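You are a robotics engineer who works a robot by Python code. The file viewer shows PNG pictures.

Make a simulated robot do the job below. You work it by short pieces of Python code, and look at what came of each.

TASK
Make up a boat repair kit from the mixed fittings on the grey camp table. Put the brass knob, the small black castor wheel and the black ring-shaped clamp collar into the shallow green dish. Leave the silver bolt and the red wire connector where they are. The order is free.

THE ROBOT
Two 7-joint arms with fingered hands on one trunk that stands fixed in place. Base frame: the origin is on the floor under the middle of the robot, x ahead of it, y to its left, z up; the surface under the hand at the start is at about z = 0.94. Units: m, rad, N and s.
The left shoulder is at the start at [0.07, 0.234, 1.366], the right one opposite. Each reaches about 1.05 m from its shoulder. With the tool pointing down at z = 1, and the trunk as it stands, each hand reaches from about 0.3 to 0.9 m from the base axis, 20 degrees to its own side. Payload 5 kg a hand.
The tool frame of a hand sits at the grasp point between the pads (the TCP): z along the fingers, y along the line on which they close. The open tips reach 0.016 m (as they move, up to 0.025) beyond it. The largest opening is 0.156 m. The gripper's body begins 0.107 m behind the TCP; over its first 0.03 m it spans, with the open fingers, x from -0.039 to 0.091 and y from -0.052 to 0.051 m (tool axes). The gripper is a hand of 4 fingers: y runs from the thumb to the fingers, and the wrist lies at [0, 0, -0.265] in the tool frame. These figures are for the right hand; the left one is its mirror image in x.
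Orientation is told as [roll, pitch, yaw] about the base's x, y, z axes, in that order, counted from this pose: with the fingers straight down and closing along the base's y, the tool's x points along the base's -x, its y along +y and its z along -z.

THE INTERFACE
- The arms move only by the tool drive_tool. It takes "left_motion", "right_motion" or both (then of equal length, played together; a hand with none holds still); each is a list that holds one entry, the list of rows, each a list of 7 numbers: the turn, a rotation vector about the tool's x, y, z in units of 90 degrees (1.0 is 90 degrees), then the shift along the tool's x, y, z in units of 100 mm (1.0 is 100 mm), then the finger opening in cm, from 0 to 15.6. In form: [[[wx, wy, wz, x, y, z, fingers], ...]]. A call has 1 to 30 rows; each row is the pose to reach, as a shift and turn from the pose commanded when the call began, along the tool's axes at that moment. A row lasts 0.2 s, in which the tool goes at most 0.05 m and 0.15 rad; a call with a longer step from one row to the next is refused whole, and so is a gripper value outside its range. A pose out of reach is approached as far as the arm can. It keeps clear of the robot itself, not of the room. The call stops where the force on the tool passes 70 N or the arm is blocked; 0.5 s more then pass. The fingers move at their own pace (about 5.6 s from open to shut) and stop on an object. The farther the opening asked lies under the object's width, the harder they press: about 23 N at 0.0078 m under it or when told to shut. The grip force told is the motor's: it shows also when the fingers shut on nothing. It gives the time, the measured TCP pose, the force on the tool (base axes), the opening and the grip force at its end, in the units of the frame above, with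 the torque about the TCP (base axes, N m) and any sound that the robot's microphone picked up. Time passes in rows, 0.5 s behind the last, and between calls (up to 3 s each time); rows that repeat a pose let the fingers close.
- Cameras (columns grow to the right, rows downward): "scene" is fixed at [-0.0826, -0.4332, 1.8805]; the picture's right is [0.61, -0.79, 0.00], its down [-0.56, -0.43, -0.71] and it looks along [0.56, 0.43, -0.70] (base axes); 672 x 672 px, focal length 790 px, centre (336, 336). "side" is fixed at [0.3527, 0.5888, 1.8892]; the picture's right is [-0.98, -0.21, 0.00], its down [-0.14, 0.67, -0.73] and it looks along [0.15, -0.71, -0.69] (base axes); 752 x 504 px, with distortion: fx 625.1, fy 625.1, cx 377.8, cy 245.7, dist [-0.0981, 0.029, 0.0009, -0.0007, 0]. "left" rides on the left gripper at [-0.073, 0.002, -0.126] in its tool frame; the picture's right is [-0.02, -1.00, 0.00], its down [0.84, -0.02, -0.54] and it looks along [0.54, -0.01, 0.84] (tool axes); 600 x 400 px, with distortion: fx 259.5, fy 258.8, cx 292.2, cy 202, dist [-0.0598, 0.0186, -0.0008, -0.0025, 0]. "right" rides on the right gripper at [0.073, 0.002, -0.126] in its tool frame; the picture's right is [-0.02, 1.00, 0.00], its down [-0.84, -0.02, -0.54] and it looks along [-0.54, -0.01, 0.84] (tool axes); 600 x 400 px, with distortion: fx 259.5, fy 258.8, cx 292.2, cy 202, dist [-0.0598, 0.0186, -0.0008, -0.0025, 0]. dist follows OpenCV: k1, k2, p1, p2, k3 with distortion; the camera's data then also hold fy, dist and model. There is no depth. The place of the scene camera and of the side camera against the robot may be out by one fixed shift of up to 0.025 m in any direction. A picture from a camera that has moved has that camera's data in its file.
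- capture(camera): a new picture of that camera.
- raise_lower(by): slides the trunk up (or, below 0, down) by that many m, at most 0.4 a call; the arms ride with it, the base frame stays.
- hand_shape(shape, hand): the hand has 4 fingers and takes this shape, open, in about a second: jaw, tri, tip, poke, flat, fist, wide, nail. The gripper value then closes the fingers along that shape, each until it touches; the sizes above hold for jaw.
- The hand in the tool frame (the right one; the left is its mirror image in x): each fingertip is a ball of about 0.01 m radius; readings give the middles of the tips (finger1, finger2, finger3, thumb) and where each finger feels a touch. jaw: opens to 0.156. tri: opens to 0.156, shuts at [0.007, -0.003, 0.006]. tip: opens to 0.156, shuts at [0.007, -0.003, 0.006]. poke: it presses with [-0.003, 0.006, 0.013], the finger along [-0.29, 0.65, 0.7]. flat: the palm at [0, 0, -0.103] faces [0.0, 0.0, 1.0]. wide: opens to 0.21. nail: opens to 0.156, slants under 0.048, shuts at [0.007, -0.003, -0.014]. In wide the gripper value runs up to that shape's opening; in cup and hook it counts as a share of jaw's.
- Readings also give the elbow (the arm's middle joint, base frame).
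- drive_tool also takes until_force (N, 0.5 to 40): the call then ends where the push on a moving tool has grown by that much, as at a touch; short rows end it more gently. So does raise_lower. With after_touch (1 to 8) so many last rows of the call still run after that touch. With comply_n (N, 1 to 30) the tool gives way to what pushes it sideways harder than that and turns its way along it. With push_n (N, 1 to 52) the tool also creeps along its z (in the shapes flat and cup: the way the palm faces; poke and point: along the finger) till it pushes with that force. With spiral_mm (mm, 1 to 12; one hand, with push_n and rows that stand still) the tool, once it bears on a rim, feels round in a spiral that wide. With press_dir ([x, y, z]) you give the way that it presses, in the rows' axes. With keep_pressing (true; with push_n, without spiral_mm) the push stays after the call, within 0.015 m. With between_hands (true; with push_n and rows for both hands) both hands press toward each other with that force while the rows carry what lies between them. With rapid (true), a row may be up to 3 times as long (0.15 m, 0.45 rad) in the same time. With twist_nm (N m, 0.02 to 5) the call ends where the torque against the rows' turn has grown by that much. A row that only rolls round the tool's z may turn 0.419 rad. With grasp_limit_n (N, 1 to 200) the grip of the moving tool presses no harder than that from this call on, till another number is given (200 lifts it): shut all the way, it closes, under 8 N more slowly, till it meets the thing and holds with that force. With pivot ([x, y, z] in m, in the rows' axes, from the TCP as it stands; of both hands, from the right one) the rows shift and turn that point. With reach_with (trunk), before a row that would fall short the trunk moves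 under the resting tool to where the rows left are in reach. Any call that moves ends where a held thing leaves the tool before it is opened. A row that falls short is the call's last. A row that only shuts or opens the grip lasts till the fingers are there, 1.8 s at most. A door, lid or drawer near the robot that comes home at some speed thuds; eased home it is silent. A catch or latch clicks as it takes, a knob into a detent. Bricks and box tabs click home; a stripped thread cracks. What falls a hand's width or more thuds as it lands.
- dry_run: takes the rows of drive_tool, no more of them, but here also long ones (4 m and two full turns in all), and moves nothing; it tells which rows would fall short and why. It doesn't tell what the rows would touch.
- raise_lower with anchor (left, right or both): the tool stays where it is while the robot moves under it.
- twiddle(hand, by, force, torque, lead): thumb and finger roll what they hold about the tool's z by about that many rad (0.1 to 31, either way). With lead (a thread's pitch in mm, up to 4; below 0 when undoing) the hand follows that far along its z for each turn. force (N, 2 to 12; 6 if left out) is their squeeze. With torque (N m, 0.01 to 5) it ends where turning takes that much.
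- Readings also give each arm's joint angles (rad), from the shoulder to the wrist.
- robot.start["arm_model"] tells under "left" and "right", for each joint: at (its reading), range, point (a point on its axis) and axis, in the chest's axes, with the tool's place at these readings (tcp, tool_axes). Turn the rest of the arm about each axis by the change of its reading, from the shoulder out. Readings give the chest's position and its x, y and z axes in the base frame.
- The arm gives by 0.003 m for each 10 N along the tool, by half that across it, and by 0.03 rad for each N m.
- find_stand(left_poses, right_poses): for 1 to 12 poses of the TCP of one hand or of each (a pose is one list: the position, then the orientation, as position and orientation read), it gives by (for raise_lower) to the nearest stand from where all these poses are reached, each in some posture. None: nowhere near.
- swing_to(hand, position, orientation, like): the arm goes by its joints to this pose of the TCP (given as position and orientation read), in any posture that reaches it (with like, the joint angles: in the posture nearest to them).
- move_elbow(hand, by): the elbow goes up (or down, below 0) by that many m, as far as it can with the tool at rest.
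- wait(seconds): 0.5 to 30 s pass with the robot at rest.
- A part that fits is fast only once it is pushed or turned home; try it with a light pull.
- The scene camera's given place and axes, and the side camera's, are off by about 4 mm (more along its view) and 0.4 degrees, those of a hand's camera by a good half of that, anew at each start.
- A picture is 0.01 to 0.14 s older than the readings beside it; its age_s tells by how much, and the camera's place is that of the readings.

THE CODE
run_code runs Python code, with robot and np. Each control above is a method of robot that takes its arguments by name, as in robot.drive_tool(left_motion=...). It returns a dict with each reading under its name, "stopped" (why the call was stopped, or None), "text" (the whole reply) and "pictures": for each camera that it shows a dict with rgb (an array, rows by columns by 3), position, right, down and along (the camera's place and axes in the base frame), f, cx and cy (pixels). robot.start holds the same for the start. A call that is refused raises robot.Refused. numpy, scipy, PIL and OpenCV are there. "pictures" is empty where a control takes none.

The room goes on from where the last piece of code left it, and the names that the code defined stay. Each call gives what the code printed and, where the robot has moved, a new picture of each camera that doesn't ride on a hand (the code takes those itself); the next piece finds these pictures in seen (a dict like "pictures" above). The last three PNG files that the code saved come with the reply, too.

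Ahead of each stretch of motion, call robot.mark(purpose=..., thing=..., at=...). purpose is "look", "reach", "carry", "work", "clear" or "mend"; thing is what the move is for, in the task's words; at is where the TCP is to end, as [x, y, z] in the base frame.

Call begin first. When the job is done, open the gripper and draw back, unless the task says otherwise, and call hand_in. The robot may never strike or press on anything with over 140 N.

Request:
begin()

```text
The code runs in /workdir/runs/start0.
time: 0.0
left_position: [0.4723, 0.4636, 1.3342]
left_orientation: [0.002, 0.0, -0.001]
left_ft_force: [-0.2, 0.0, -0.6]
left_ft_torque: [0.01, 0.02, 0.0]
left_width: 0.1561
left_finger_force: 0.0
left_shape: jaw
left_fingertips: [[-0.0223, 0.0879, 0.0064], [0.0222, 0.0878, 0.0055], [0.0219, -0.0881, 0.0057], [-0.0214, -0.0878, 0.0065]]
left_joint angles: [0.274, 2.251, -0.241, 1.749, -0.908, 1.543, -1.58]
left_elbow: [0.0429, 0.5097, 1.5828]
right_position: [0.4502, -0.2906, 1.3483]
right_orientation: [0.001, -0.001, 0.0]
right_ft_force: [0.4, 0.0, 0.0]
right_ft_torque: [0.02, -0.01, 0.0]
right_width: 0.1556
right_finger_force: 0.1
right_shape: jaw
right_fingertips: [[0.0223, 0.0868, 0.0058], [-0.0218, 0.0873, 0.006], [-0.0219, -0.0873, 0.006], [0.0216, -0.0871, 0.0056]]
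right_joint angles: [0.068, 2.215, 0.255, 1.967, -0.862, 1.585, 2.037]
right_elbow: [0.0854, -0.5096, 1.585]
trunk travel left (down, up): [-0.752, 0.188]
chest position: [0.0051, -0.0088, 1.3705]
chest axes: [[1.0, 0.0001, -0.004], [-0.0001, 1.0, 0.0062], [0.004, -0.0062, 1.0]]
at 0 s; pictures: scene, side
```

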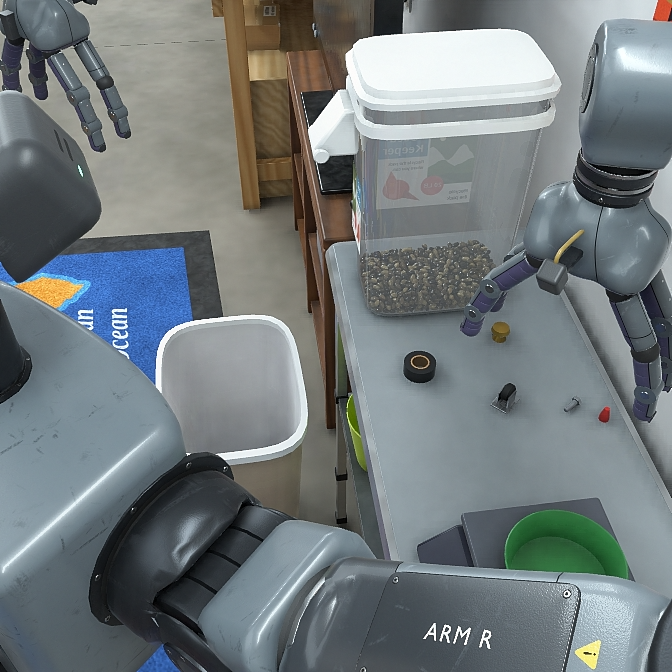

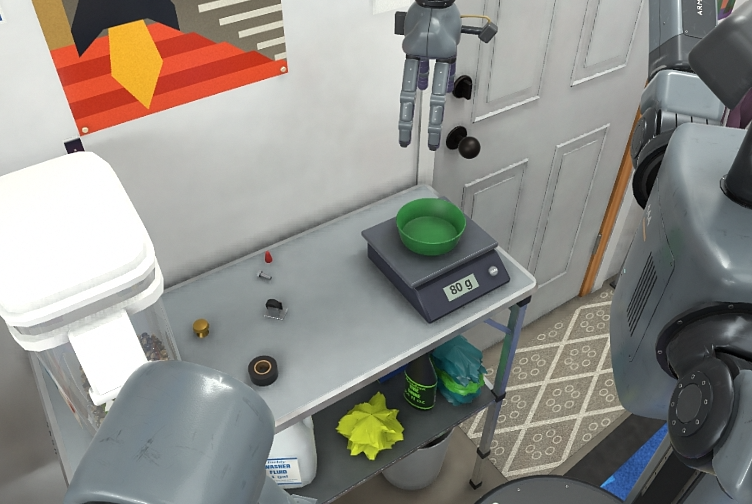

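```python
from PIL import Image
import cv2
print(robot.start.keys())
P=robot.start['pictures']
for k,v in P.items():
    print(k,{a:b for a,b in v.items() if a!='rgb'})
def crop(pic,box,s,name):
    im=Image.fromarray(pic['rgb']).crop(box)
    im=im.resize((im.width*s,im.height*s),Image.BICUBIC); im.save(name)
crop(P['scene'],(390,300,630,440),5,'a.png')
crop(P['side'],(170,230,330,400),6,'b.png')
r=robot.capture(camera='right')
print(r['text'])
p=r['pictures']['right']
print({a:b for a,b in p.items() if a!='rgb'})
crop(p,(0,0,600,400),2,'c.png')
print(robot.start['arm_model'])
```

```text
dict_keys(['stopped', 'text', 'time', 'left_position', 'left_orientation', 'left_ft_force', 'left_ft_torque', 'left_width', 'left_finger_force', 'left_shape', 'left_fingertips', 'left_joint angles', 'left_elbow', 'right_position', 'right_orientation', 'right_ft_force', 'right_ft_torque', 'right_width', 'right_finger_force', 'right_shape', 'right_fingertips', 'right_joint angles', 'right_elbow', 'trunk travel left (down, up)', 'chest position', 'chest axes', 'pictures', 'arm_model'])
scene {'position': array([-0.0826, -0.4332,  1.8805]), 'right': array([ 0.6096, -0.7927,  0.    ]), 'down': array([-0.5562, -0.4277, -0.7126]), 'along': array([ 0.5649,  0.4344, -0.7016]), 'f': 789.6, 'cx': 336.0, 'cy': 336.0, 'age_s': 0.12}
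right {'position': array([ 0.3793, -0.2899,  1.4755]), 'right': array([2.590e-02, 9.997e-01, 4.000e-04]), 'down': array([ 0.8373, -0.0219,  0.5463]), 'along': array([ 0.5462, -0.0138, -0.8375]), 'f': 259.5, 'cx': 292.2, 'cy': 202.0, 'fy': 258.8, 'dist': array([-0.0598,  0.0186, -0.0008, -0.0025,  0.    ]), 'model': 'radial', 'age_s': 0.107}
left {'position': array([0.5476, 0.4654, 1.4601]), 'right': array([ 0.0249, -0.9997, -0.0033]), 'down': array([-0.8376, -0.0226,  0.5457]), 'along': array([-0.5456, -0.0108, -0.838 ]), 'f': 259.5, 'cx': 292.2, 'cy': 202.0, 'fy': 258.8, 'dist': array([-0.0598,  0.0186, -0.0008, -0.0025,  0.    ]), 'model': 'radial', 'age_s': 0.119}
side {'position': array([0.3527, 0.5888, 1.8892]), 'right': array([-0.9785, -0.2061,  0.    ]), 'down': array([-0.1415,  0.672 , -0.7269]), 'along': array([ 0.1498, -0.7113, -0.6867]), 'f': 625.1, 'cx': 377.8, 'cy': 245.7, 'fy': 625.1, 'dist': array([-0.0981,  0.029 ,  0.0009, -0.0007,  0.    ]), 'model': 'radial', 'age_s': 0.1}
taken
{'position': array([ 0.3793, -0.2899,  1.4755]), 'right': array([2.590e-02, 9.997e-01, 4.000e-04]), 'down': array([ 0.8373, -0.0219,  0.5463]), 'along': array([ 0.5462, -0.0138, -0.8375]), 'f': 259.5, 'cx': 292.2, 'cy': 202.0, 'fy': 258.8, 'dist': array([-0.0598,  0.0186, -0.0008, -0.0025,  0.    ]), 'model': 'radial', 'age_s': 0.107}
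{'left': {'at': [0.27437, 2.25147, -0.23998, 1.74934, -0.90792, 1.54339, -1.5797], 'range': [[-1.15192, 2.96706], [-0.40143, 2.56563], [-2.56563, 2.56563], [0.03491, 2.51327], [-2.86234, 2.86234], [-2.00713, 2.00713], [-3.00197, 3.00197]], 'point': [[0.0646, 0.1654, -0.0053], [0.0646, 0.242, -0.0058], [0.0464, 0.3243, 0.0575], [0.0362, 0.5213, 0.2081], [0.1715, 0.5486, 0.2253], [0.4595, 0.4834, 0.2204], [0.4599, 0.4828, 0.1654]], 'axis': [[0.0, -1.0, 0.0062], [0.9615, 0.0017, 0.2748], [0.1729, -0.7808, -0.6003], [-0.0212, 0.6064, -0.7948], [-0.9998, -0.009, 0.0197], [-0.0092, 0.9999, -0.0111], [-0.0078, 0.0111, 0.9999]], 'slides': [False, False, False, False, False, False, False], 'tcp': [0.4615, 0.4805, -0.0442], 'tool_axes': [[-1.0, -0.0005, -0.0078], [-0.0004, 0.9999, -0.0111], [0.0078, -0.0111, -0.9999]]}, 'right': {'at': [0.06859, 2.21482, 0.25464, 1.96751, -0.86149, 1.58476, 2.0368], 'range': [[-1.15192, 2.96706], [-0.40143, 2.56563], [-2.56563, 2.56563], [0.03491, 2.51327], [-2.86234, 2.86234], [-2.00713, 2.00713], [-3.00197, 3.00197]], 'point': [[0.0646, -0.1486, -0.0033], [0.0646, -0.2252, -0.0029], [0.06, -0.3091, 0.0608], [0.0805, -0.4999, 0.2182], [0.2121, -0.4614, 0.242], [0.4385, -0.2718, 0.2456], [0.4389, -0.2724, 0.1907]], 'axis': [[0.0, -1.0, 0.0062], [-0.9974, -0.0004, -0.0725], [-0.0435, -0.7959, 0.6038], [-0.3073, 0.5858, 0.75], [0.8936, 0.4486, 0.0158], [-0.4484, 0.8937, -0.0133], [0.0076, -0.011, -0.9999]], 'slides': [False, False, False, False, False, False, False], 'tcp': [0.4405, -0.2747, -0.0189], 'tool_axes': [[-1.0, 0.0009, -0.0077], [0.001, 0.9999, -0.011], [0.0076, -0.011, -0.9999]]}}
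at 0 s; pictures: a.png, b.png, c.png
```

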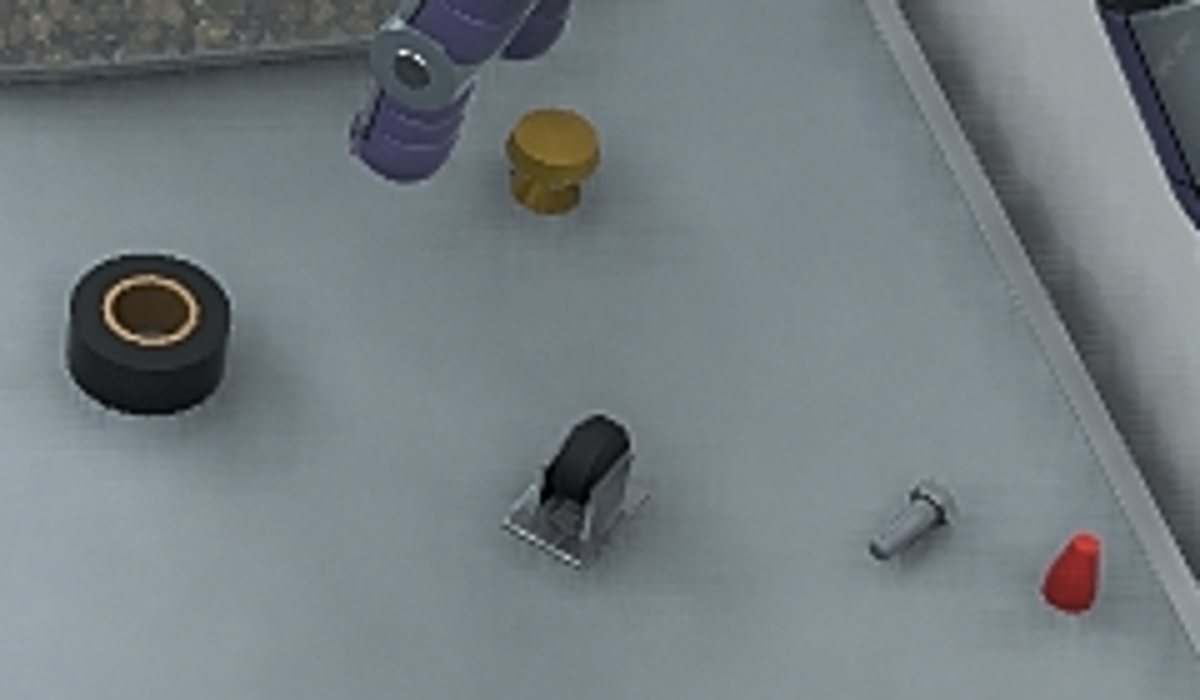

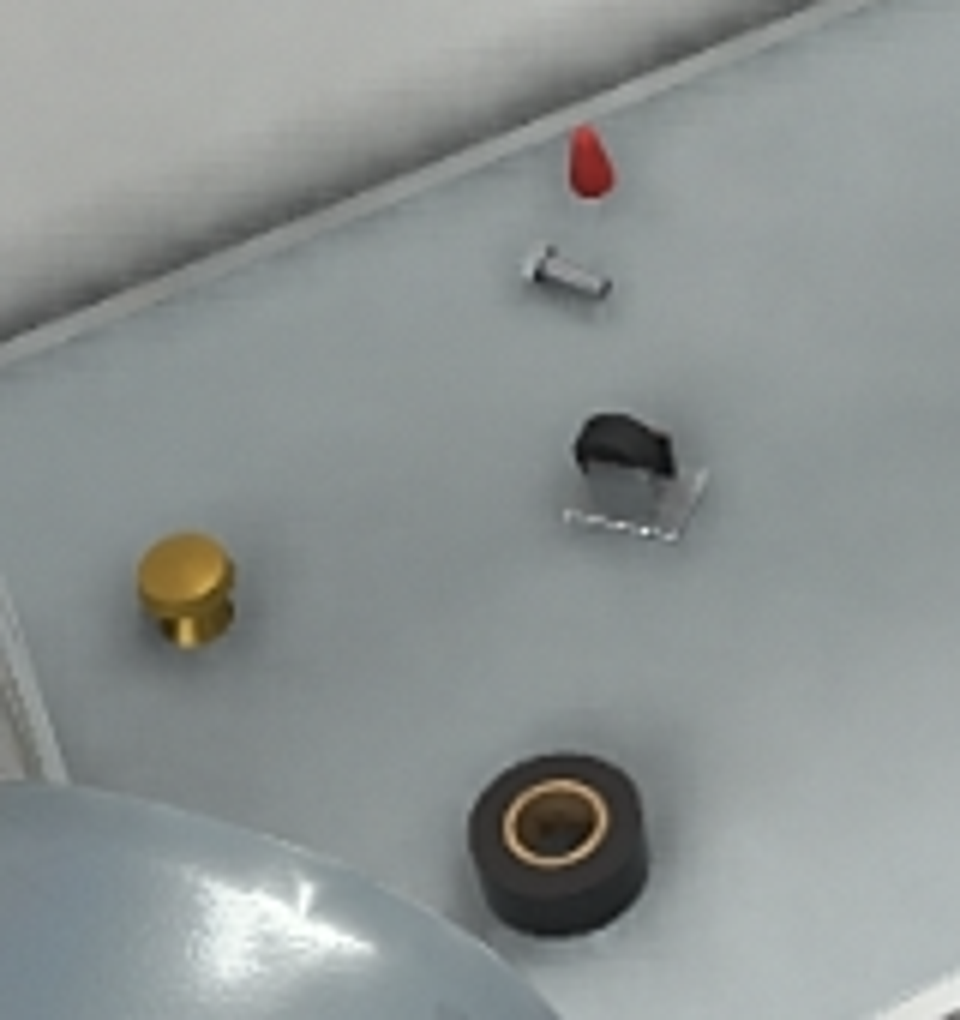

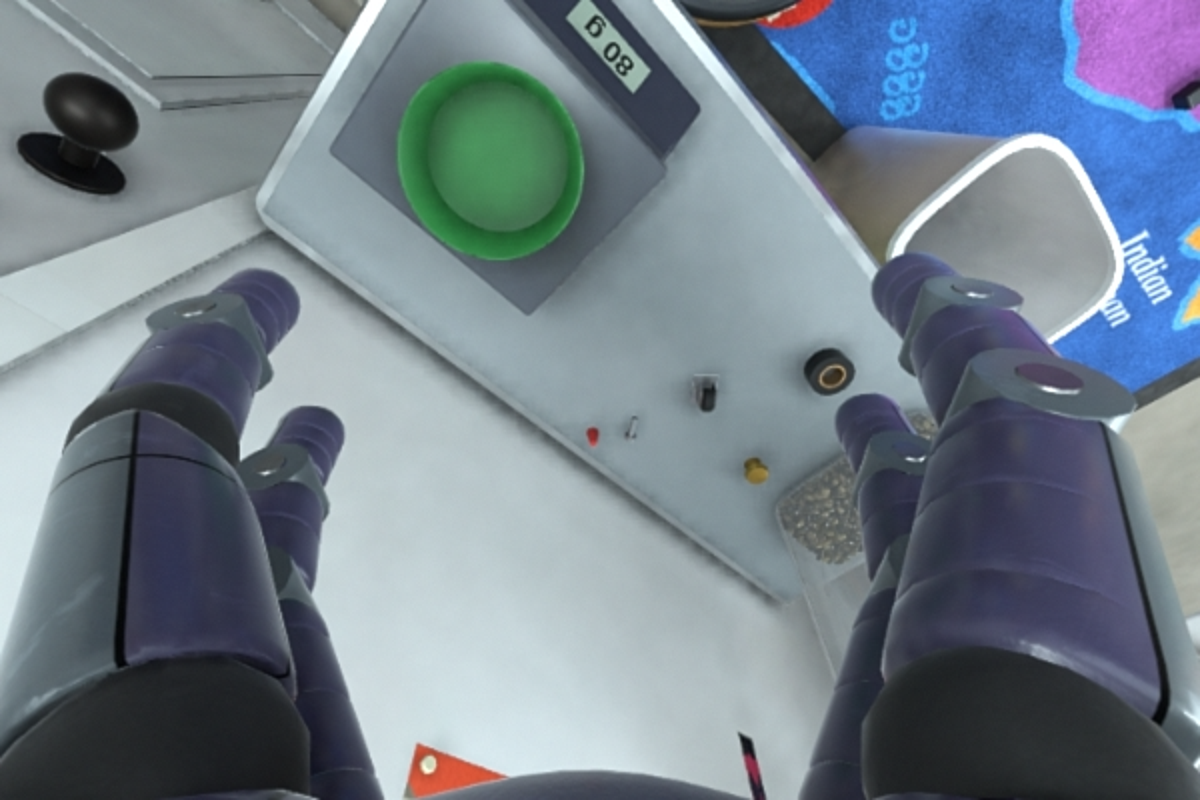

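```python
from scipy.spatial.transform import Rotation as Rot
from scipy.optimize import least_squares
np.set_printoptions(precision=4,suppress=True)
def K(p): return np.array([[p['f'],0,p['cx']],[0,p.get('fy',p['f']),p['cy']],[0,0,1.]])
def ray(p,uv):
    d=np.array(p.get('dist',np.zeros(5)),float)
    n=cv2.undistortPointsIter(np.array([[uv]],float),K(p),d,None,None,(3,100,1e-9))[0,0]
    v=n[0]*p['right']+n[1]*p['down']+p['along']
    return np.array(p['position']),v/np.linalg.norm(v)
def proj(p,X):
    X=np.atleast_2d(X)-p['position']
    c=np.stack([X@p['right'],X@p['down'],X@p['along']],1)
    d=np.array(p.get('dist',np.zeros(5)),float)
    return cv2.projectPoints(c,np.zeros(3),np.zeros(3),K(p),d)[0][:,0]
def onz(p,uv,z):
    o,v=ray(p,uv); return o+v*(z-o[2])/v[2]
def tri(obs):
    A=np.zeros((3,3));b=np.zeros(3)
    for p,uv in obs:
        o,v=ray(p,uv);M=np.eye(3)-np.outer(v,v);A+=M;b+=M@o
    X=np.linalg.solve(A,b)
    return X,[np.round(proj(p,X)[0]-uv,1) for p,uv in obs]
S,D,R0=P['scene'],P['side'],p
def sa(x,y): return (390+(x+.5)/5-.5,300+(y+.5)/5-.5)
def sb(x,y): return (170+(x+.5)/6-.5,230+(y+.5)/6-.5)
def sc(x,y): return ((x+.5)/2-.5,(y+.5)/2-.5)
pts={'knobtop':(sa(553,138),sb(186,567),sc(757,473)),
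'ringtop':(sa(151,310),sb(556,822),sc(832,376)),
'redtop':(sa(1087,541),sb(585,130),sc(592,443)),
'bolthead':(sa(932,502),sb(538,265),sc(629,436)),
'wheeltop':(sa(592,440),sb(620,430),sc(709,399))}
for k,(a,b,c) in pts.items():
    print(k,tri([(S,a),(D,b),(R0,c)]),tri([(S,a),(D,b)])[0],tri([(S,a),(R0,c)])[0],tri([(D,b),(R0,c)])[0])
crop(R0,(280,160,440,260),7,'a.png')
crop(D,(350,180,530,330),6,'b.png')
crop(S,(400,480,660,600),4,'c.png')
```

```text
knobtop (array([ 0.831 , -0.0763,  0.9703]), [array([1. , 1.5]), array([2.7, 2.5]), array([0.6, 3.2])]) [ 0.8329 -0.0752  0.9748] [ 0.7644 -0.1032  1.0363] [ 0.8322 -0.0782  0.9673]
ringtop (array([ 0.6856, -0.0118,  0.9684]), [array([0.6, 1.1]), array([2.4, 1.6]), array([0.4, 2.7])]) [ 0.6879 -0.0111  0.9707] [ 0.6689 -0.0217  0.9875] [ 0.686  -0.0129  0.9664]
redtop (array([ 0.7715, -0.2897,  0.9741]), [array([1.1, 1.4]), array([2.3, 1.8]), array([0.6, 3. ])]) [ 0.7738 -0.2883  0.9773] [ 0.7352 -0.2922  1.0121] [ 0.7733 -0.2926  0.9702]
bolthead (array([ 0.7757, -0.2424,  0.9541]), [array([1.2, 1.6]), array([2. , 1.4]), array([0.8, 2.5])]) [ 0.7773 -0.2406  0.9575] [ 0.7325 -0.2491  1.0022] [ 0.7774 -0.2452  0.9501]
wheeltop (array([ 0.7105, -0.1542,  0.9794]), [array([0.4, 2.1]), array([3.1, 2. ]), array([0.5, 4.2])]) [ 0.7142 -0.1531  0.9828] [ 0.6587 -0.1723  1.042 ] [ 0.711  -0.156   0.9757]
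at 0 s; pictures: a.png, b.png, c.png
```

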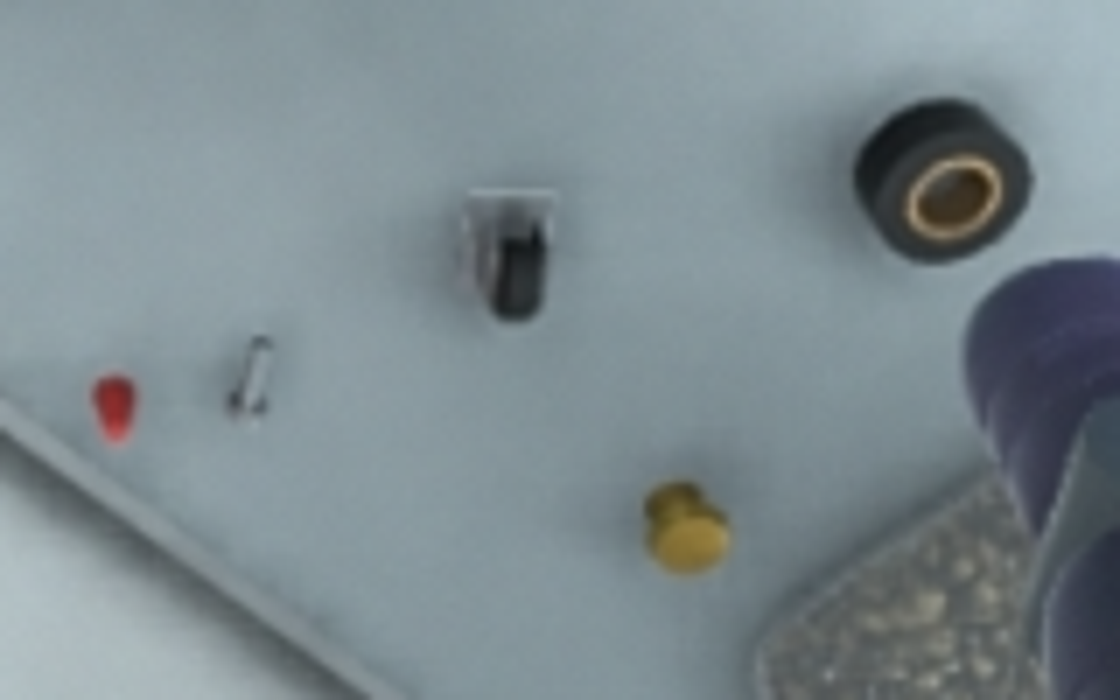

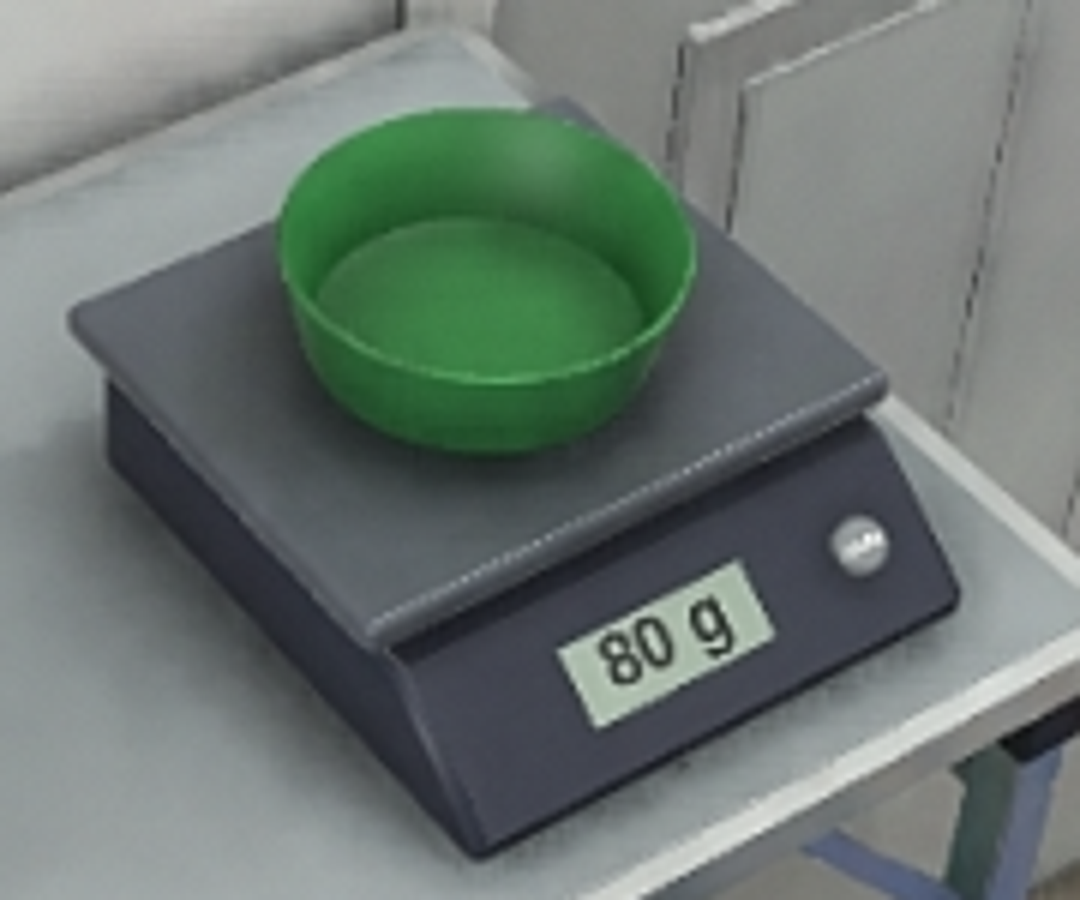

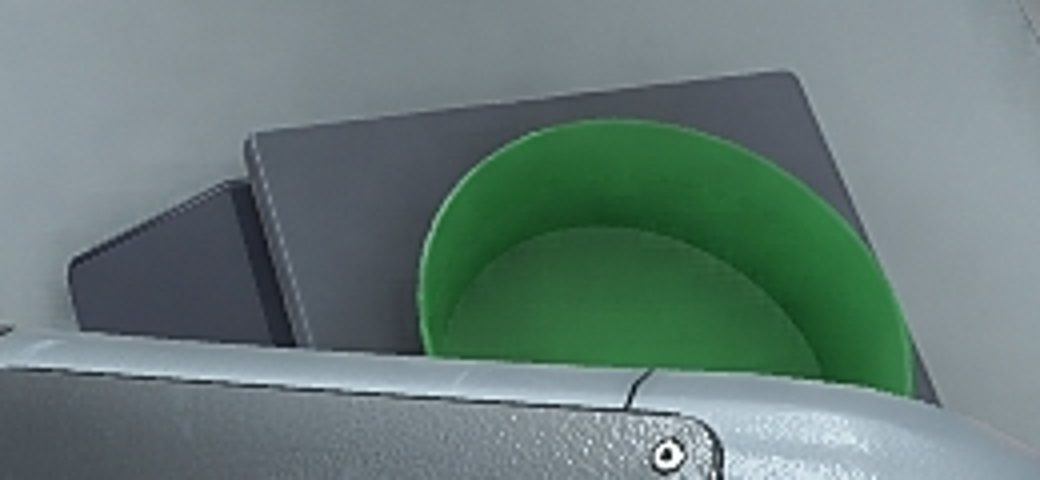

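```python
from PIL import ImageDraw
Rb=np.diag([-1.,1,-1])
def Rtool(o): return Rot.from_euler('xyz',o).as_matrix()@Rb
def tips(rd,h='right'):
    return np.array(rd[h+'_position'])+np.array(rd[h+'_fingertips'])@Rtool(rd[h+'_orientation']).T
def over(pic,box,s,name,X=None,circ=None):
    im=Image.fromarray(pic['rgb']).crop(box)
    im=im.resize((im.width*s,im.height*s),Image.BICUBIC);d=ImageDraw.Draw(im)
    f=lambda uv:((uv[0]+.5-box[0])*s-.5,(uv[1]+.5-box[1])*s-.5)
    if X is not None:
        for Xi,uv in zip(np.atleast_2d(X),proj(pic,X)):
            u,v=f(uv);d.ellipse((u-1.5,v-1.5,u+1.5,v+1.5),fill='red')
            if circ:
                r=circ*pic['f']/((Xi-pic['position'])@pic['along'])*s
                d.ellipse((u-r,v-r,u+r,v+r),outline='yellow')
    im.save(name)
T=tips(robot.start)
over(S,(440,270,672,440),5,'a.png',T,.01)
over(D,(380,50,480,170),8,'b.png',T,.01)
over(S,(0,50,150,170),7,'c.png',tips(robot.start,'left'),.01)
```

```text
at 0 s; pictures: a.png, b.png, c.png
```

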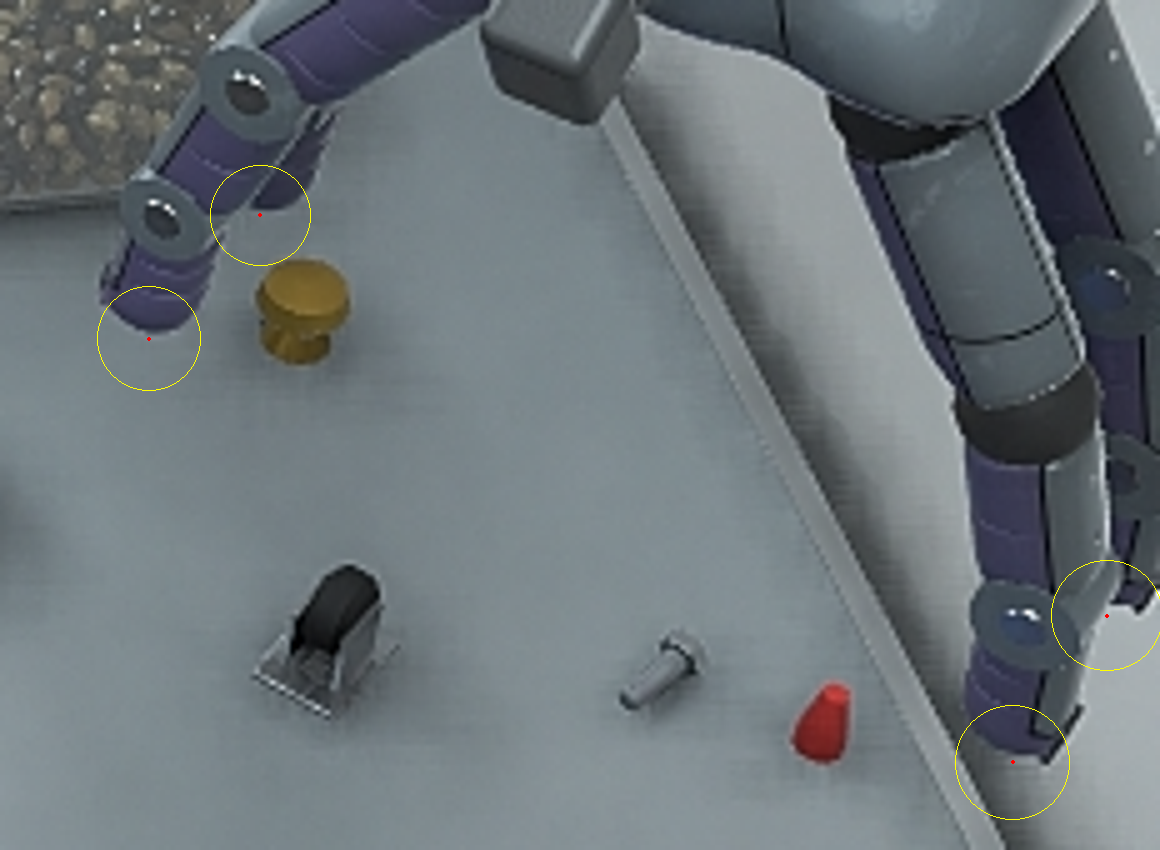

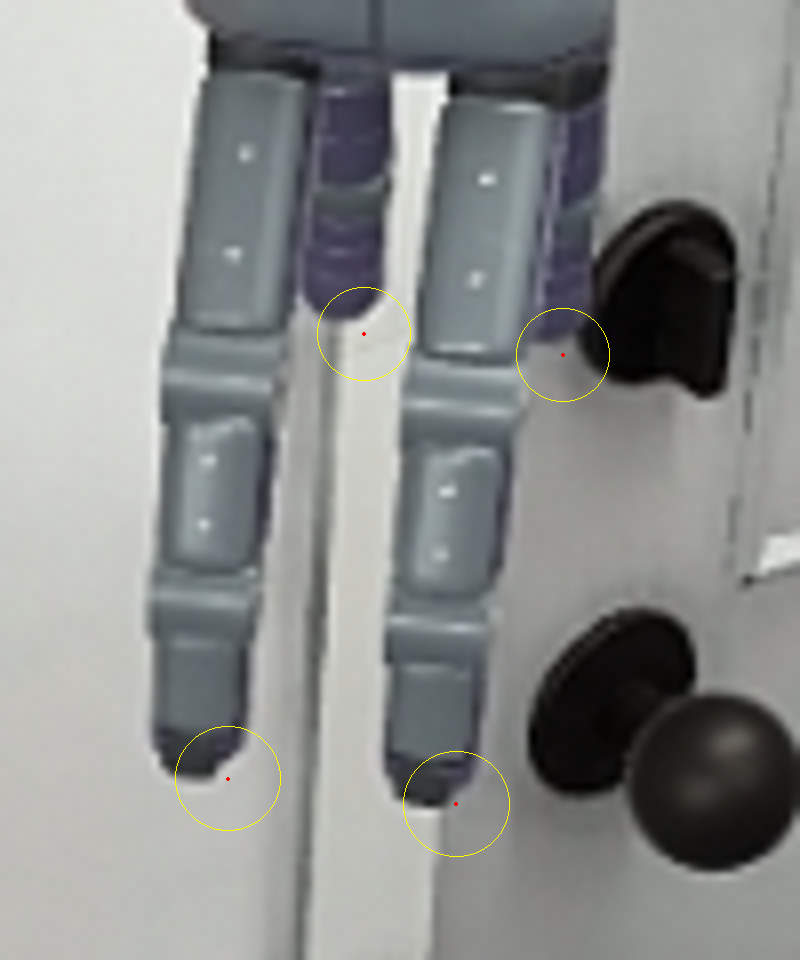

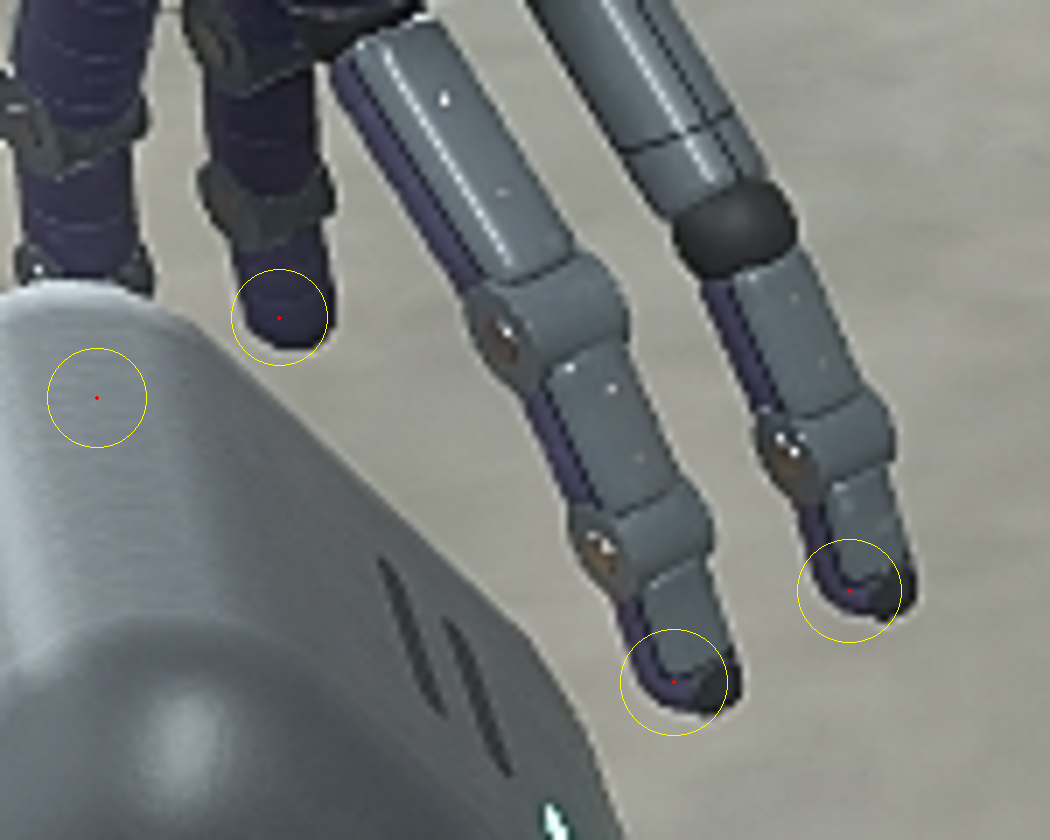

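```python
def cf(box,s): return lambda x,y:(box[0]+(x+.5)/s-.5,box[1]+(y+.5)/s-.5)
fa=cf((440,270),5);fb=cf((380,50),8);fc=cf((0,50),7)
ra=cf((280,160),7);db=cf((350,180),6);sd=cf((400,480),4)
TL=tips(robot.start,'left')
known=[('S',T[0],fa(156,281)),('S',T[1],fa(268,161)),('S',T[3],fa(1020,700)),
('D',T[0],fb(430,755)),('D',T[1],fb(200,728)),('D',T[2],fb(340,279)),
('S',TL[0],fc(288,303)),('S',TL[2],fc(683,660)),('S',TL[3],fc(860,567))]
for c,X,uv in known: print(c,np.array(uv)-proj({'S':S,'D':D}[c],X)[0])
feat={'knobtop':{'S':sa(553,138),'D':sb(186,567),'R0':ra(689,542)},
'ringtop':{'S':sa(151,310),'D':sb(556,822),'R0':ra(954,197)},
'redtop':{'S':sa(1087,541),'D':sb(585,130),'R0':ra(117,433)},
'bolthead':{'S':sa(932,502),'D':sb(538,265),'R0':ra(248,410)},
'c1':{'S':sa(502,524),'D':sb(677,540),'R0':ra(557,192)},
'c2':{'S':sa(580,566),'D':sb(708,470),'R0':ra(470,191)},
'sc1':{'S':sd(248,134),'D':db(372,634),'R0':sc(666,172)},
'sc2':{'S':sd(795,71),'D':db(70,310),'R0':sc(528,315)},
'sc3':{'D':db(565,95),'R0':sc(331,148)},
'scfoot':{'S':sd(68,264),'D':db(480,858),'R0':sc(701,108)},
}
cams={'S':S,'D':D,'R0':R0}
def adj(p,t,w):
    q=dict(p);Rm=Rot.from_rotvec(w).as_matrix()
    q['position']=p['position']+t
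    for k in('right','down','along'): q[k]=Rm@p[k]
    return q
def bundle(feat,cams,verbose=True):
    names=list(feat)
    x0=np.concatenate([np.zeros(21)]+[tri([(cams[c],uv) for c,uv in feat[n].items()])[0] for n in names])
    def build(x):
        C={}
        for c,p in cams.items():
            if c[0]=='S': C[c]=adj(p,x[0:3]+x[3:6],x[6:9])
            elif c[0]=='D': C[c]=adj(p,x[0:3]+x[9:12],x[12:15])
            else:
                M=np.stack([p['right'],p['down'],p['along']],1)
                C[c]=adj(p,M@x[15:18],M@x[18:21])
        return C
    sig=np.array([.012]*3+[.004]*3+[.005]*3+[.004]*3+[.005]*3+[.0015]*3+[.003]*3)
    def res(x):
        C=build(x);r=[x[:21]/sig]
        for c,X,uv in known: r.append((proj(C[c],X)[0]-uv)/1.2)
        for i,n in enumerate(names):
            for c,uv in feat[n].items(): r.append((proj(C[c],x[21+3*i:24+3*i])[0]-uv)/.6)
        return np.concatenate(r)
    s=least_squares(res,x0,loss='soft_l1',x_scale=.01,diff_step=None)
    C=build(s.x);X={n:s.x[21+3*i:24+3*i] for i,n in enumerate(names)}
    if verbose:
        print(s.x[:21].reshape(-1,3),s.cost)
        for n in names: print(n,X[n],{c:np.round(proj(C[c],X[n])[0]-uv,1) for c,uv in feat[n].items()})
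    return C,X,s.x[:21]
C,X,cal=bundle(feat,cams)
```

```text
S [  1.3652 -11.5129]
S [  1.574  -10.8733]
S [  1.4643 -12.4663]
D [-3.3024 -6.1522]
D [-3.5203 -6.3366]
D [-3.014  -6.9038]
S [ 1.2175 -2.0726]
S [ 1.2816 -3.1878]
S [ 1.4794 -3.4161]
[[-0.0072 -0.006  -0.0097]
 [-0.0028 -0.0003  0.001 ]
 [ 0.0072 -0.0026 -0.003 ]
 [ 0.0018 -0.0003 -0.0021]
 [ 0.0026  0.0019  0.0013]
 [ 0.0005 -0.0001  0.0001]
 [ 0.0002  0.001   0.0004]] 7.237848891484157
knobtop [ 0.8264 -0.0762  0.9666] {'S': array([0.2, 0.1]), 'D': array([0.1, 0.1]), 'R0': array([0.4, 0.2])}
ringtop [ 0.6811 -0.0112  0.9642] {'S': array([-0.2, -0. ]), 'D': array([ 0., -0.]), 'R0': array([-0.2,  0.1])}
redtop [ 0.768  -0.2891  0.967 ] {'S': array([ 0.1, -0.2]), 'D': array([0.2, 0.3]), 'R0': array([-0.2, -0. ])}
bolthead [ 0.7717 -0.2413  0.948 ] {'S': array([-0. , -0.1]), 'D': array([-0.2, -0.1]), 'R0': array([-0.1, -0.5])}
c1 [ 0.6876 -0.1382  0.943 ] {'S': array([-0.1, -0.1]), 'D': array([-0., -0.]), 'R0': array([-0.2, -0.1])}
c2 [ 0.6857 -0.1668  0.945 ] {'S': array([0.3, 0. ]), 'D': array([0.2, 0.1]), 'R0': array([0.4, 0. ])}
sc1 [ 0.4517 -0.2212  1.0065] {'S': array([0.3, 0.1]), 'D': array([-0.4, -0.1]), 'R0': array([ 0.5, -0.4])}
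sc2 [ 0.5792 -0.3495  1.0067] {'S': array([-0.1, -0. ]), 'D': array([-0.2, -0.1]), 'R0': array([-0.2, -0.1])}
sc3 [ 0.4253 -0.4983  1.0101] {'D': array([0.6, 0.1]), 'R0': array([0. , 0.3])}
scfoot [ 0.4079 -0.1851  0.95  ] {'S': array([-0.3,  0.2]), 'D': array([-0.1, -0.3]), 'R0': array([0. , 0.2])}
at 0 s; pictures: none, as the robot has not moved
```

```python
def fitcirc(obs,x0):
    def res(x):
        return [np.linalg.norm(onz(C[c],uv,x[2])[:2]-x[:2])-x[3] for c,uv in obs]
    s=least_squares(res,x0);return s.x,np.abs(s.fun).max()
rim=[('D',db(*q)) for q in [(277,250),(480,106),(697,255),(500,382),(340,340),(640,340),(340,150),(620,145)]]+[('S',sd(*q)) for q in [(420,290),(620,119),(480,170),(800,180),(905,330)]]+[('R0',sc(*q)) for q in [(398,155),(490,62),(584,165),(495,260)]]
print('rim',fitcirc(rim,[.44,-.36,1.05,.07]))
fl=[('D',db(*q)) for q in [(318,295),(480,217),(644,310),(380,235),(580,240)]]+[('S',sd(*q)) for q in [(445,335),(600,227),(500,258),(740,270),(820,365)]]+[('R0',sc(*q)) for q in [(429,155),(567,160),(500,231)]]
print('floor',fitcirc(fl,[.44,-.36,1.01,.06]))
# ring
print('ring',[onz(C['S'],sa(*q),.9642)-X['ringtop'] for q in [(69,312),(231,312),(150,254),(150,370)]])
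print('ring',[onz(C['D'],sb(*q),.9642)-X['ringtop'] for q in [(469,825),(645,820),(560,753),(556,895)]])
print('knob',[onz(C['S'],sa(*q),.962)-X['knobtop'] for q in [(506,150),(600,152)]],[onz(C['D'],sb(*q),.962)-X['knobtop'] for q in [(137,578),(236,575)]])
print('castor',[onz(C['S'],sa(*q),.944) for q in [(502,524),(580,566),(650,496)]],[onz(C['D'],sb(*q),.944) for q in [(677,540),(708,470),(563,516)]])
# table edges
print('far edge',[onz(C['R0'],sc(*q),.942) for q in [(262,222),(500,405),(775,603)]])
print('near edge',[onz(C['R0'],sc(*q),.942) for q in [(680,10),(870,260)]])
print('container foot',[onz(C['S'],q,.942) for q in [(368,312),(385,318),(460,312)]],[onz(C['R0'],sc(*q),.942) for q in [(777,505),(790,487),(840,456)]])
crop(S,(290,10,600,330),3,'a.png')
crop(D,(0,130,260,440),3,'b.png')
crop(S,(480,370,530,425),18,'c.png')
```

```text
rim (array([ 0.4385, -0.361 ,  1.0546,  0.0693]), np.float64(0.0030833226602460656))
floor (array([ 0.4378, -0.3612,  1.0161,  0.0569]), np.float64(0.0012904419189085012))
ring [array([-0.0164,  0.0201,  0.    ]), array([ 0.0148, -0.0211,  0.    ]), array([0.0211, 0.0137, 0.    ]), array([-0.022 , -0.0143,  0.    ])]
ring [array([0.0249, 0.0067, 0.    ]), array([-0.0255, -0.0063,  0.    ]), array([ 0.0072, -0.0241,  0.    ]), array([-0.0086,  0.0245,  0.    ])]
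knob [array([-0.0097,  0.0119, -0.0046]), array([ 0.0083, -0.0134, -0.0046])] [array([ 0.0162,  0.004 , -0.0046]), array([-0.0141, -0.004 , -0.0046])]
castor [array([ 0.6868, -0.1387,  0.944 ]), array([ 0.6863, -0.1661,  0.944 ]), array([ 0.7247, -0.1697,  0.944 ])] [array([ 0.6871, -0.1374,  0.944 ]), array([ 0.6865, -0.1679,  0.944 ]), array([ 0.7266, -0.1391,  0.944 ])]
far edge [array([ 0.4967, -0.6191,  0.942 ]), array([ 0.725 , -0.4018,  0.942 ]), array([1.1345, 0.0119, 0.942 ])]
near edge [array([ 0.3341, -0.2071,  0.942 ]), array([0.552 , 0.0097, 0.942 ])]
container foot [array([0.7466, 0.1365, 0.942 ]), array([0.7518, 0.1041, 0.942 ]), array([0.8433, 0.0087, 0.942 ])] [array([ 0.9059, -0.0278,  0.942 ]), array([ 0.872 , -0.0157,  0.942 ]), array([0.8187, 0.0419, 0.942 ])]
at 0 s; pictures: a.png, b.png, c.png
```

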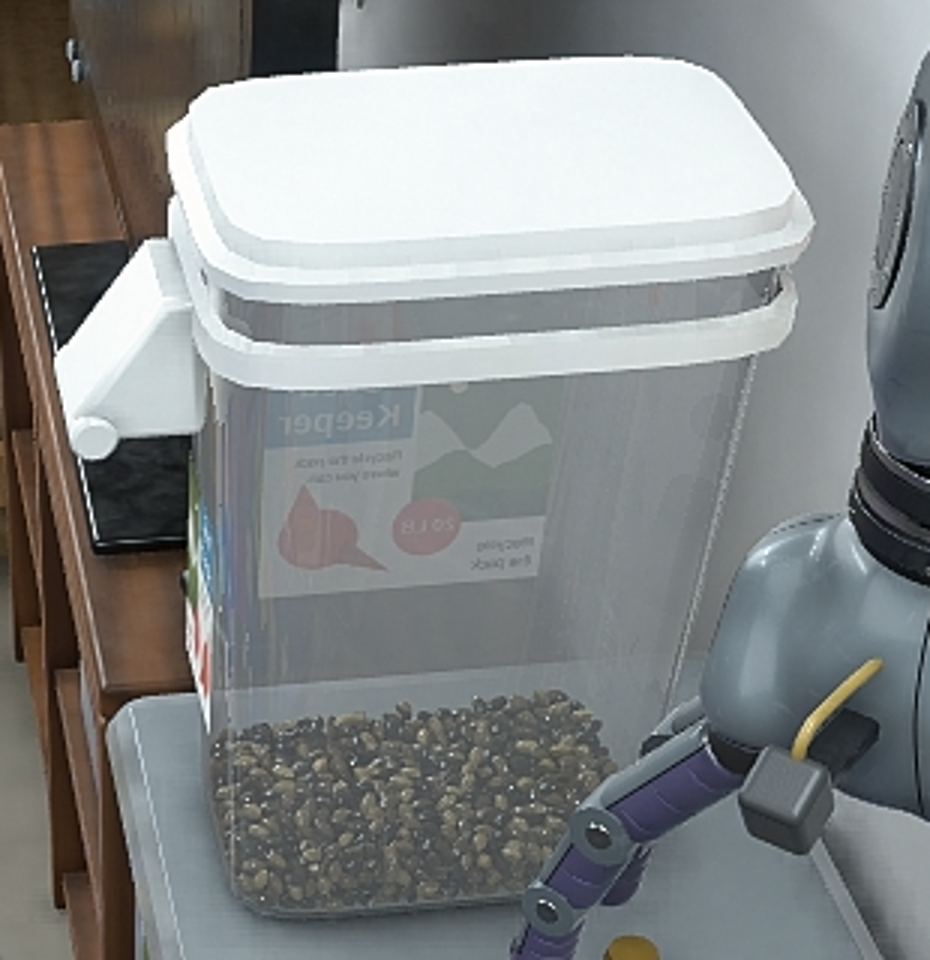

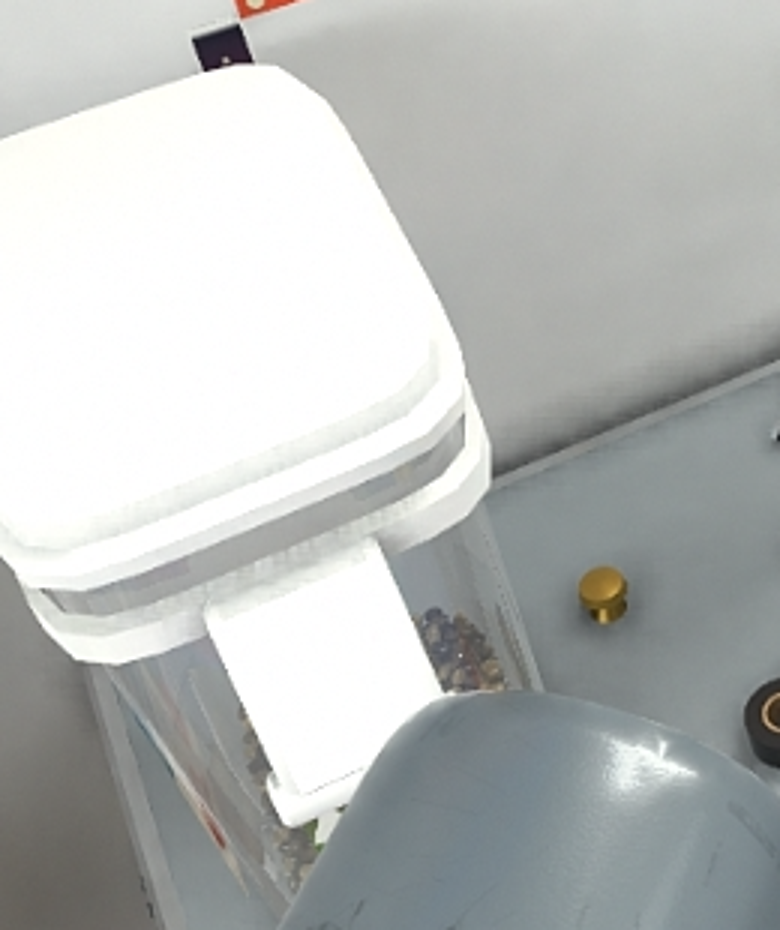

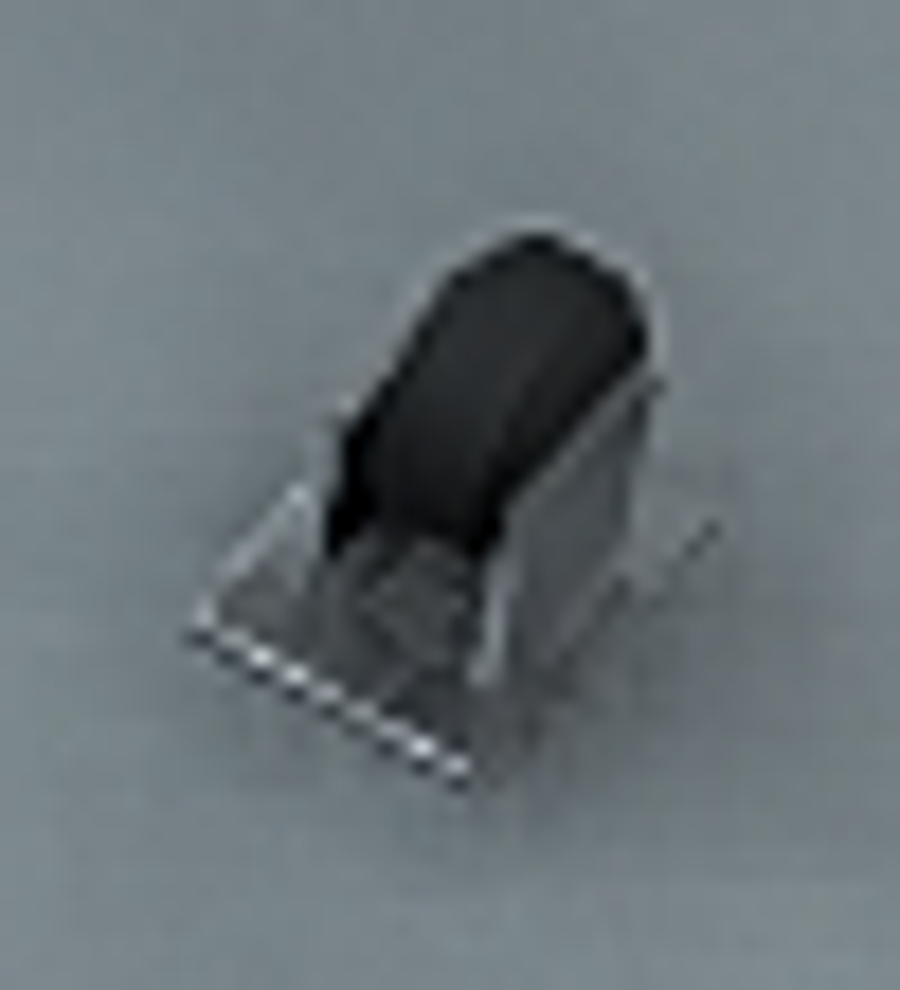

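```python
U=np.array([1,1,0])/2**.5;W=np.array([1,-1,0])/2**.5
uw=lambda p:np.round([p@U,p@W,p[2]],3)
ga=cf((290,10),3);gb=cf((0,130),3)
for z in (1.25,1.28,1.31,1.34,1.37):
    print(z,'lid S',[uw(onz(C['S'],ga(*q),z)) for q in [(270,240),(760,215),(190,130),(228,222)]],'D',[uw(onz(C['D'],gb(*q),z)) for q in [(330,105),(435,338),(395,395),(50,545)]])
for z in (1.19,1.22,1.25,1.28,1.31):
    print(z,'band S',[uw(onz(C['S'],ga(*q),z)) for q in [(285,391),(755,357)]],'D',[uw(onz(C['D'],gb(*q),z)) for q in [(493,480)]])
print('knob',uw(X['knobtop']),'ring',uw(X['ringtop']))
cc=cf((480,370),18)
print('cheek',[tri([(C['S'],cc(*a)),(C['D'],sb(*b))]) for a,b in [((505,510),(672,437)),((335,425),(655,476))]])
print('wheel',tri([(C['S'],cc(520,335)),(C['D'],sb(617,432)),(C['R0'],ra(518,290))]))
crop(D,(250,290,300,330),20,'a.png')
crop(D,(370,0,520,160),6,'b.png')
crop(S,(440,0,672,440),2,'c.png')
```

```text
1.25 lid S [array([0.831, 0.477, 1.25 ]), array([0.822, 0.755, 1.25 ]), array([0.974, 0.454, 1.25 ]), array([0.855, 0.458, 1.25 ])] D [array([0.574, 0.808, 1.25 ]), array([0.583, 0.581, 1.25 ]), array([0.612, 0.552, 1.25 ]), array([0.776, 0.544, 1.25 ])]
1.28 lid S [array([0.773, 0.466, 1.28 ]), array([0.764, 0.73 , 1.28 ]), array([0.909, 0.444, 1.28 ]), array([0.796, 0.447, 1.28 ])] D [array([0.578, 0.762, 1.28 ]), array([0.587, 0.545, 1.28 ]), array([0.614, 0.518, 1.28 ]), array([0.77, 0.51, 1.28])]
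1.31 lid S [array([0.715, 0.455, 1.31 ]), array([0.706, 0.706, 1.31 ]), array([0.844, 0.434, 1.31 ]), array([0.737, 0.437, 1.31 ])] D [array([0.582, 0.715, 1.31 ]), array([0.59, 0.51, 1.31]), array([0.616, 0.484, 1.31 ]), array([0.764, 0.477, 1.31 ])]
1.34 lid S [array([0.656, 0.444, 1.34 ]), array([0.648, 0.681, 1.34 ]), array([0.779, 0.424, 1.34 ]), array([0.677, 0.427, 1.34 ])] D [array([0.586, 0.668, 1.34 ]), array([0.594, 0.474, 1.34 ]), array([0.619, 0.449, 1.34 ]), array([0.759, 0.443, 1.34 ])]
1.37 lid S [array([0.598, 0.432, 1.37 ]), array([0.59 , 0.657, 1.37 ]), array([0.714, 0.414, 1.37 ]), array([0.618, 0.417, 1.37 ])] D [array([0.59 , 0.622, 1.37 ]), array([0.597, 0.438, 1.37 ]), array([0.621, 0.415, 1.37 ]), array([0.753, 0.409, 1.37 ])]
1.19 band S [array([0.772, 0.477, 1.19 ]), array([0.771, 0.747, 1.19 ])] D [array([0.584, 0.534, 1.19 ])]
1.22 band S [array([0.721, 0.467, 1.22 ]), array([0.721, 0.725, 1.22 ])] D [array([0.587, 0.503, 1.22 ])]
1.25 band S [array([0.671, 0.457, 1.25 ]), array([0.67 , 0.703, 1.25 ])] D [array([0.59 , 0.473, 1.25 ])]
1.28 band S [array([0.62 , 0.447, 1.28 ]), array([0.62, 0.68, 1.28])] D [array([0.593, 0.442, 1.28 ])]
1.31 band S [array([0.57 , 0.437, 1.31 ]), array([0.569, 0.658, 1.31 ])] D [array([0.597, 0.412, 1.31 ])]
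knob [0.531 0.638 0.967] ring [0.474 0.49  0.964]
cheek [(array([ 0.6944, -0.1608,  0.967 ]), [array([-0.3,  0.2]), array([-0.2, -0.2])]), (array([ 0.6948, -0.1445,  0.9663]), [array([-0.3,  0.2]), array([-0.2, -0.2])])]
wheel (array([ 0.7092, -0.1542,  0.9719]), [array([0.2, 0. ]), array([0.3, 0.2]), array([0.1, 0.3])])
at 0 s; pictures: a.png, b.png, c.png
```

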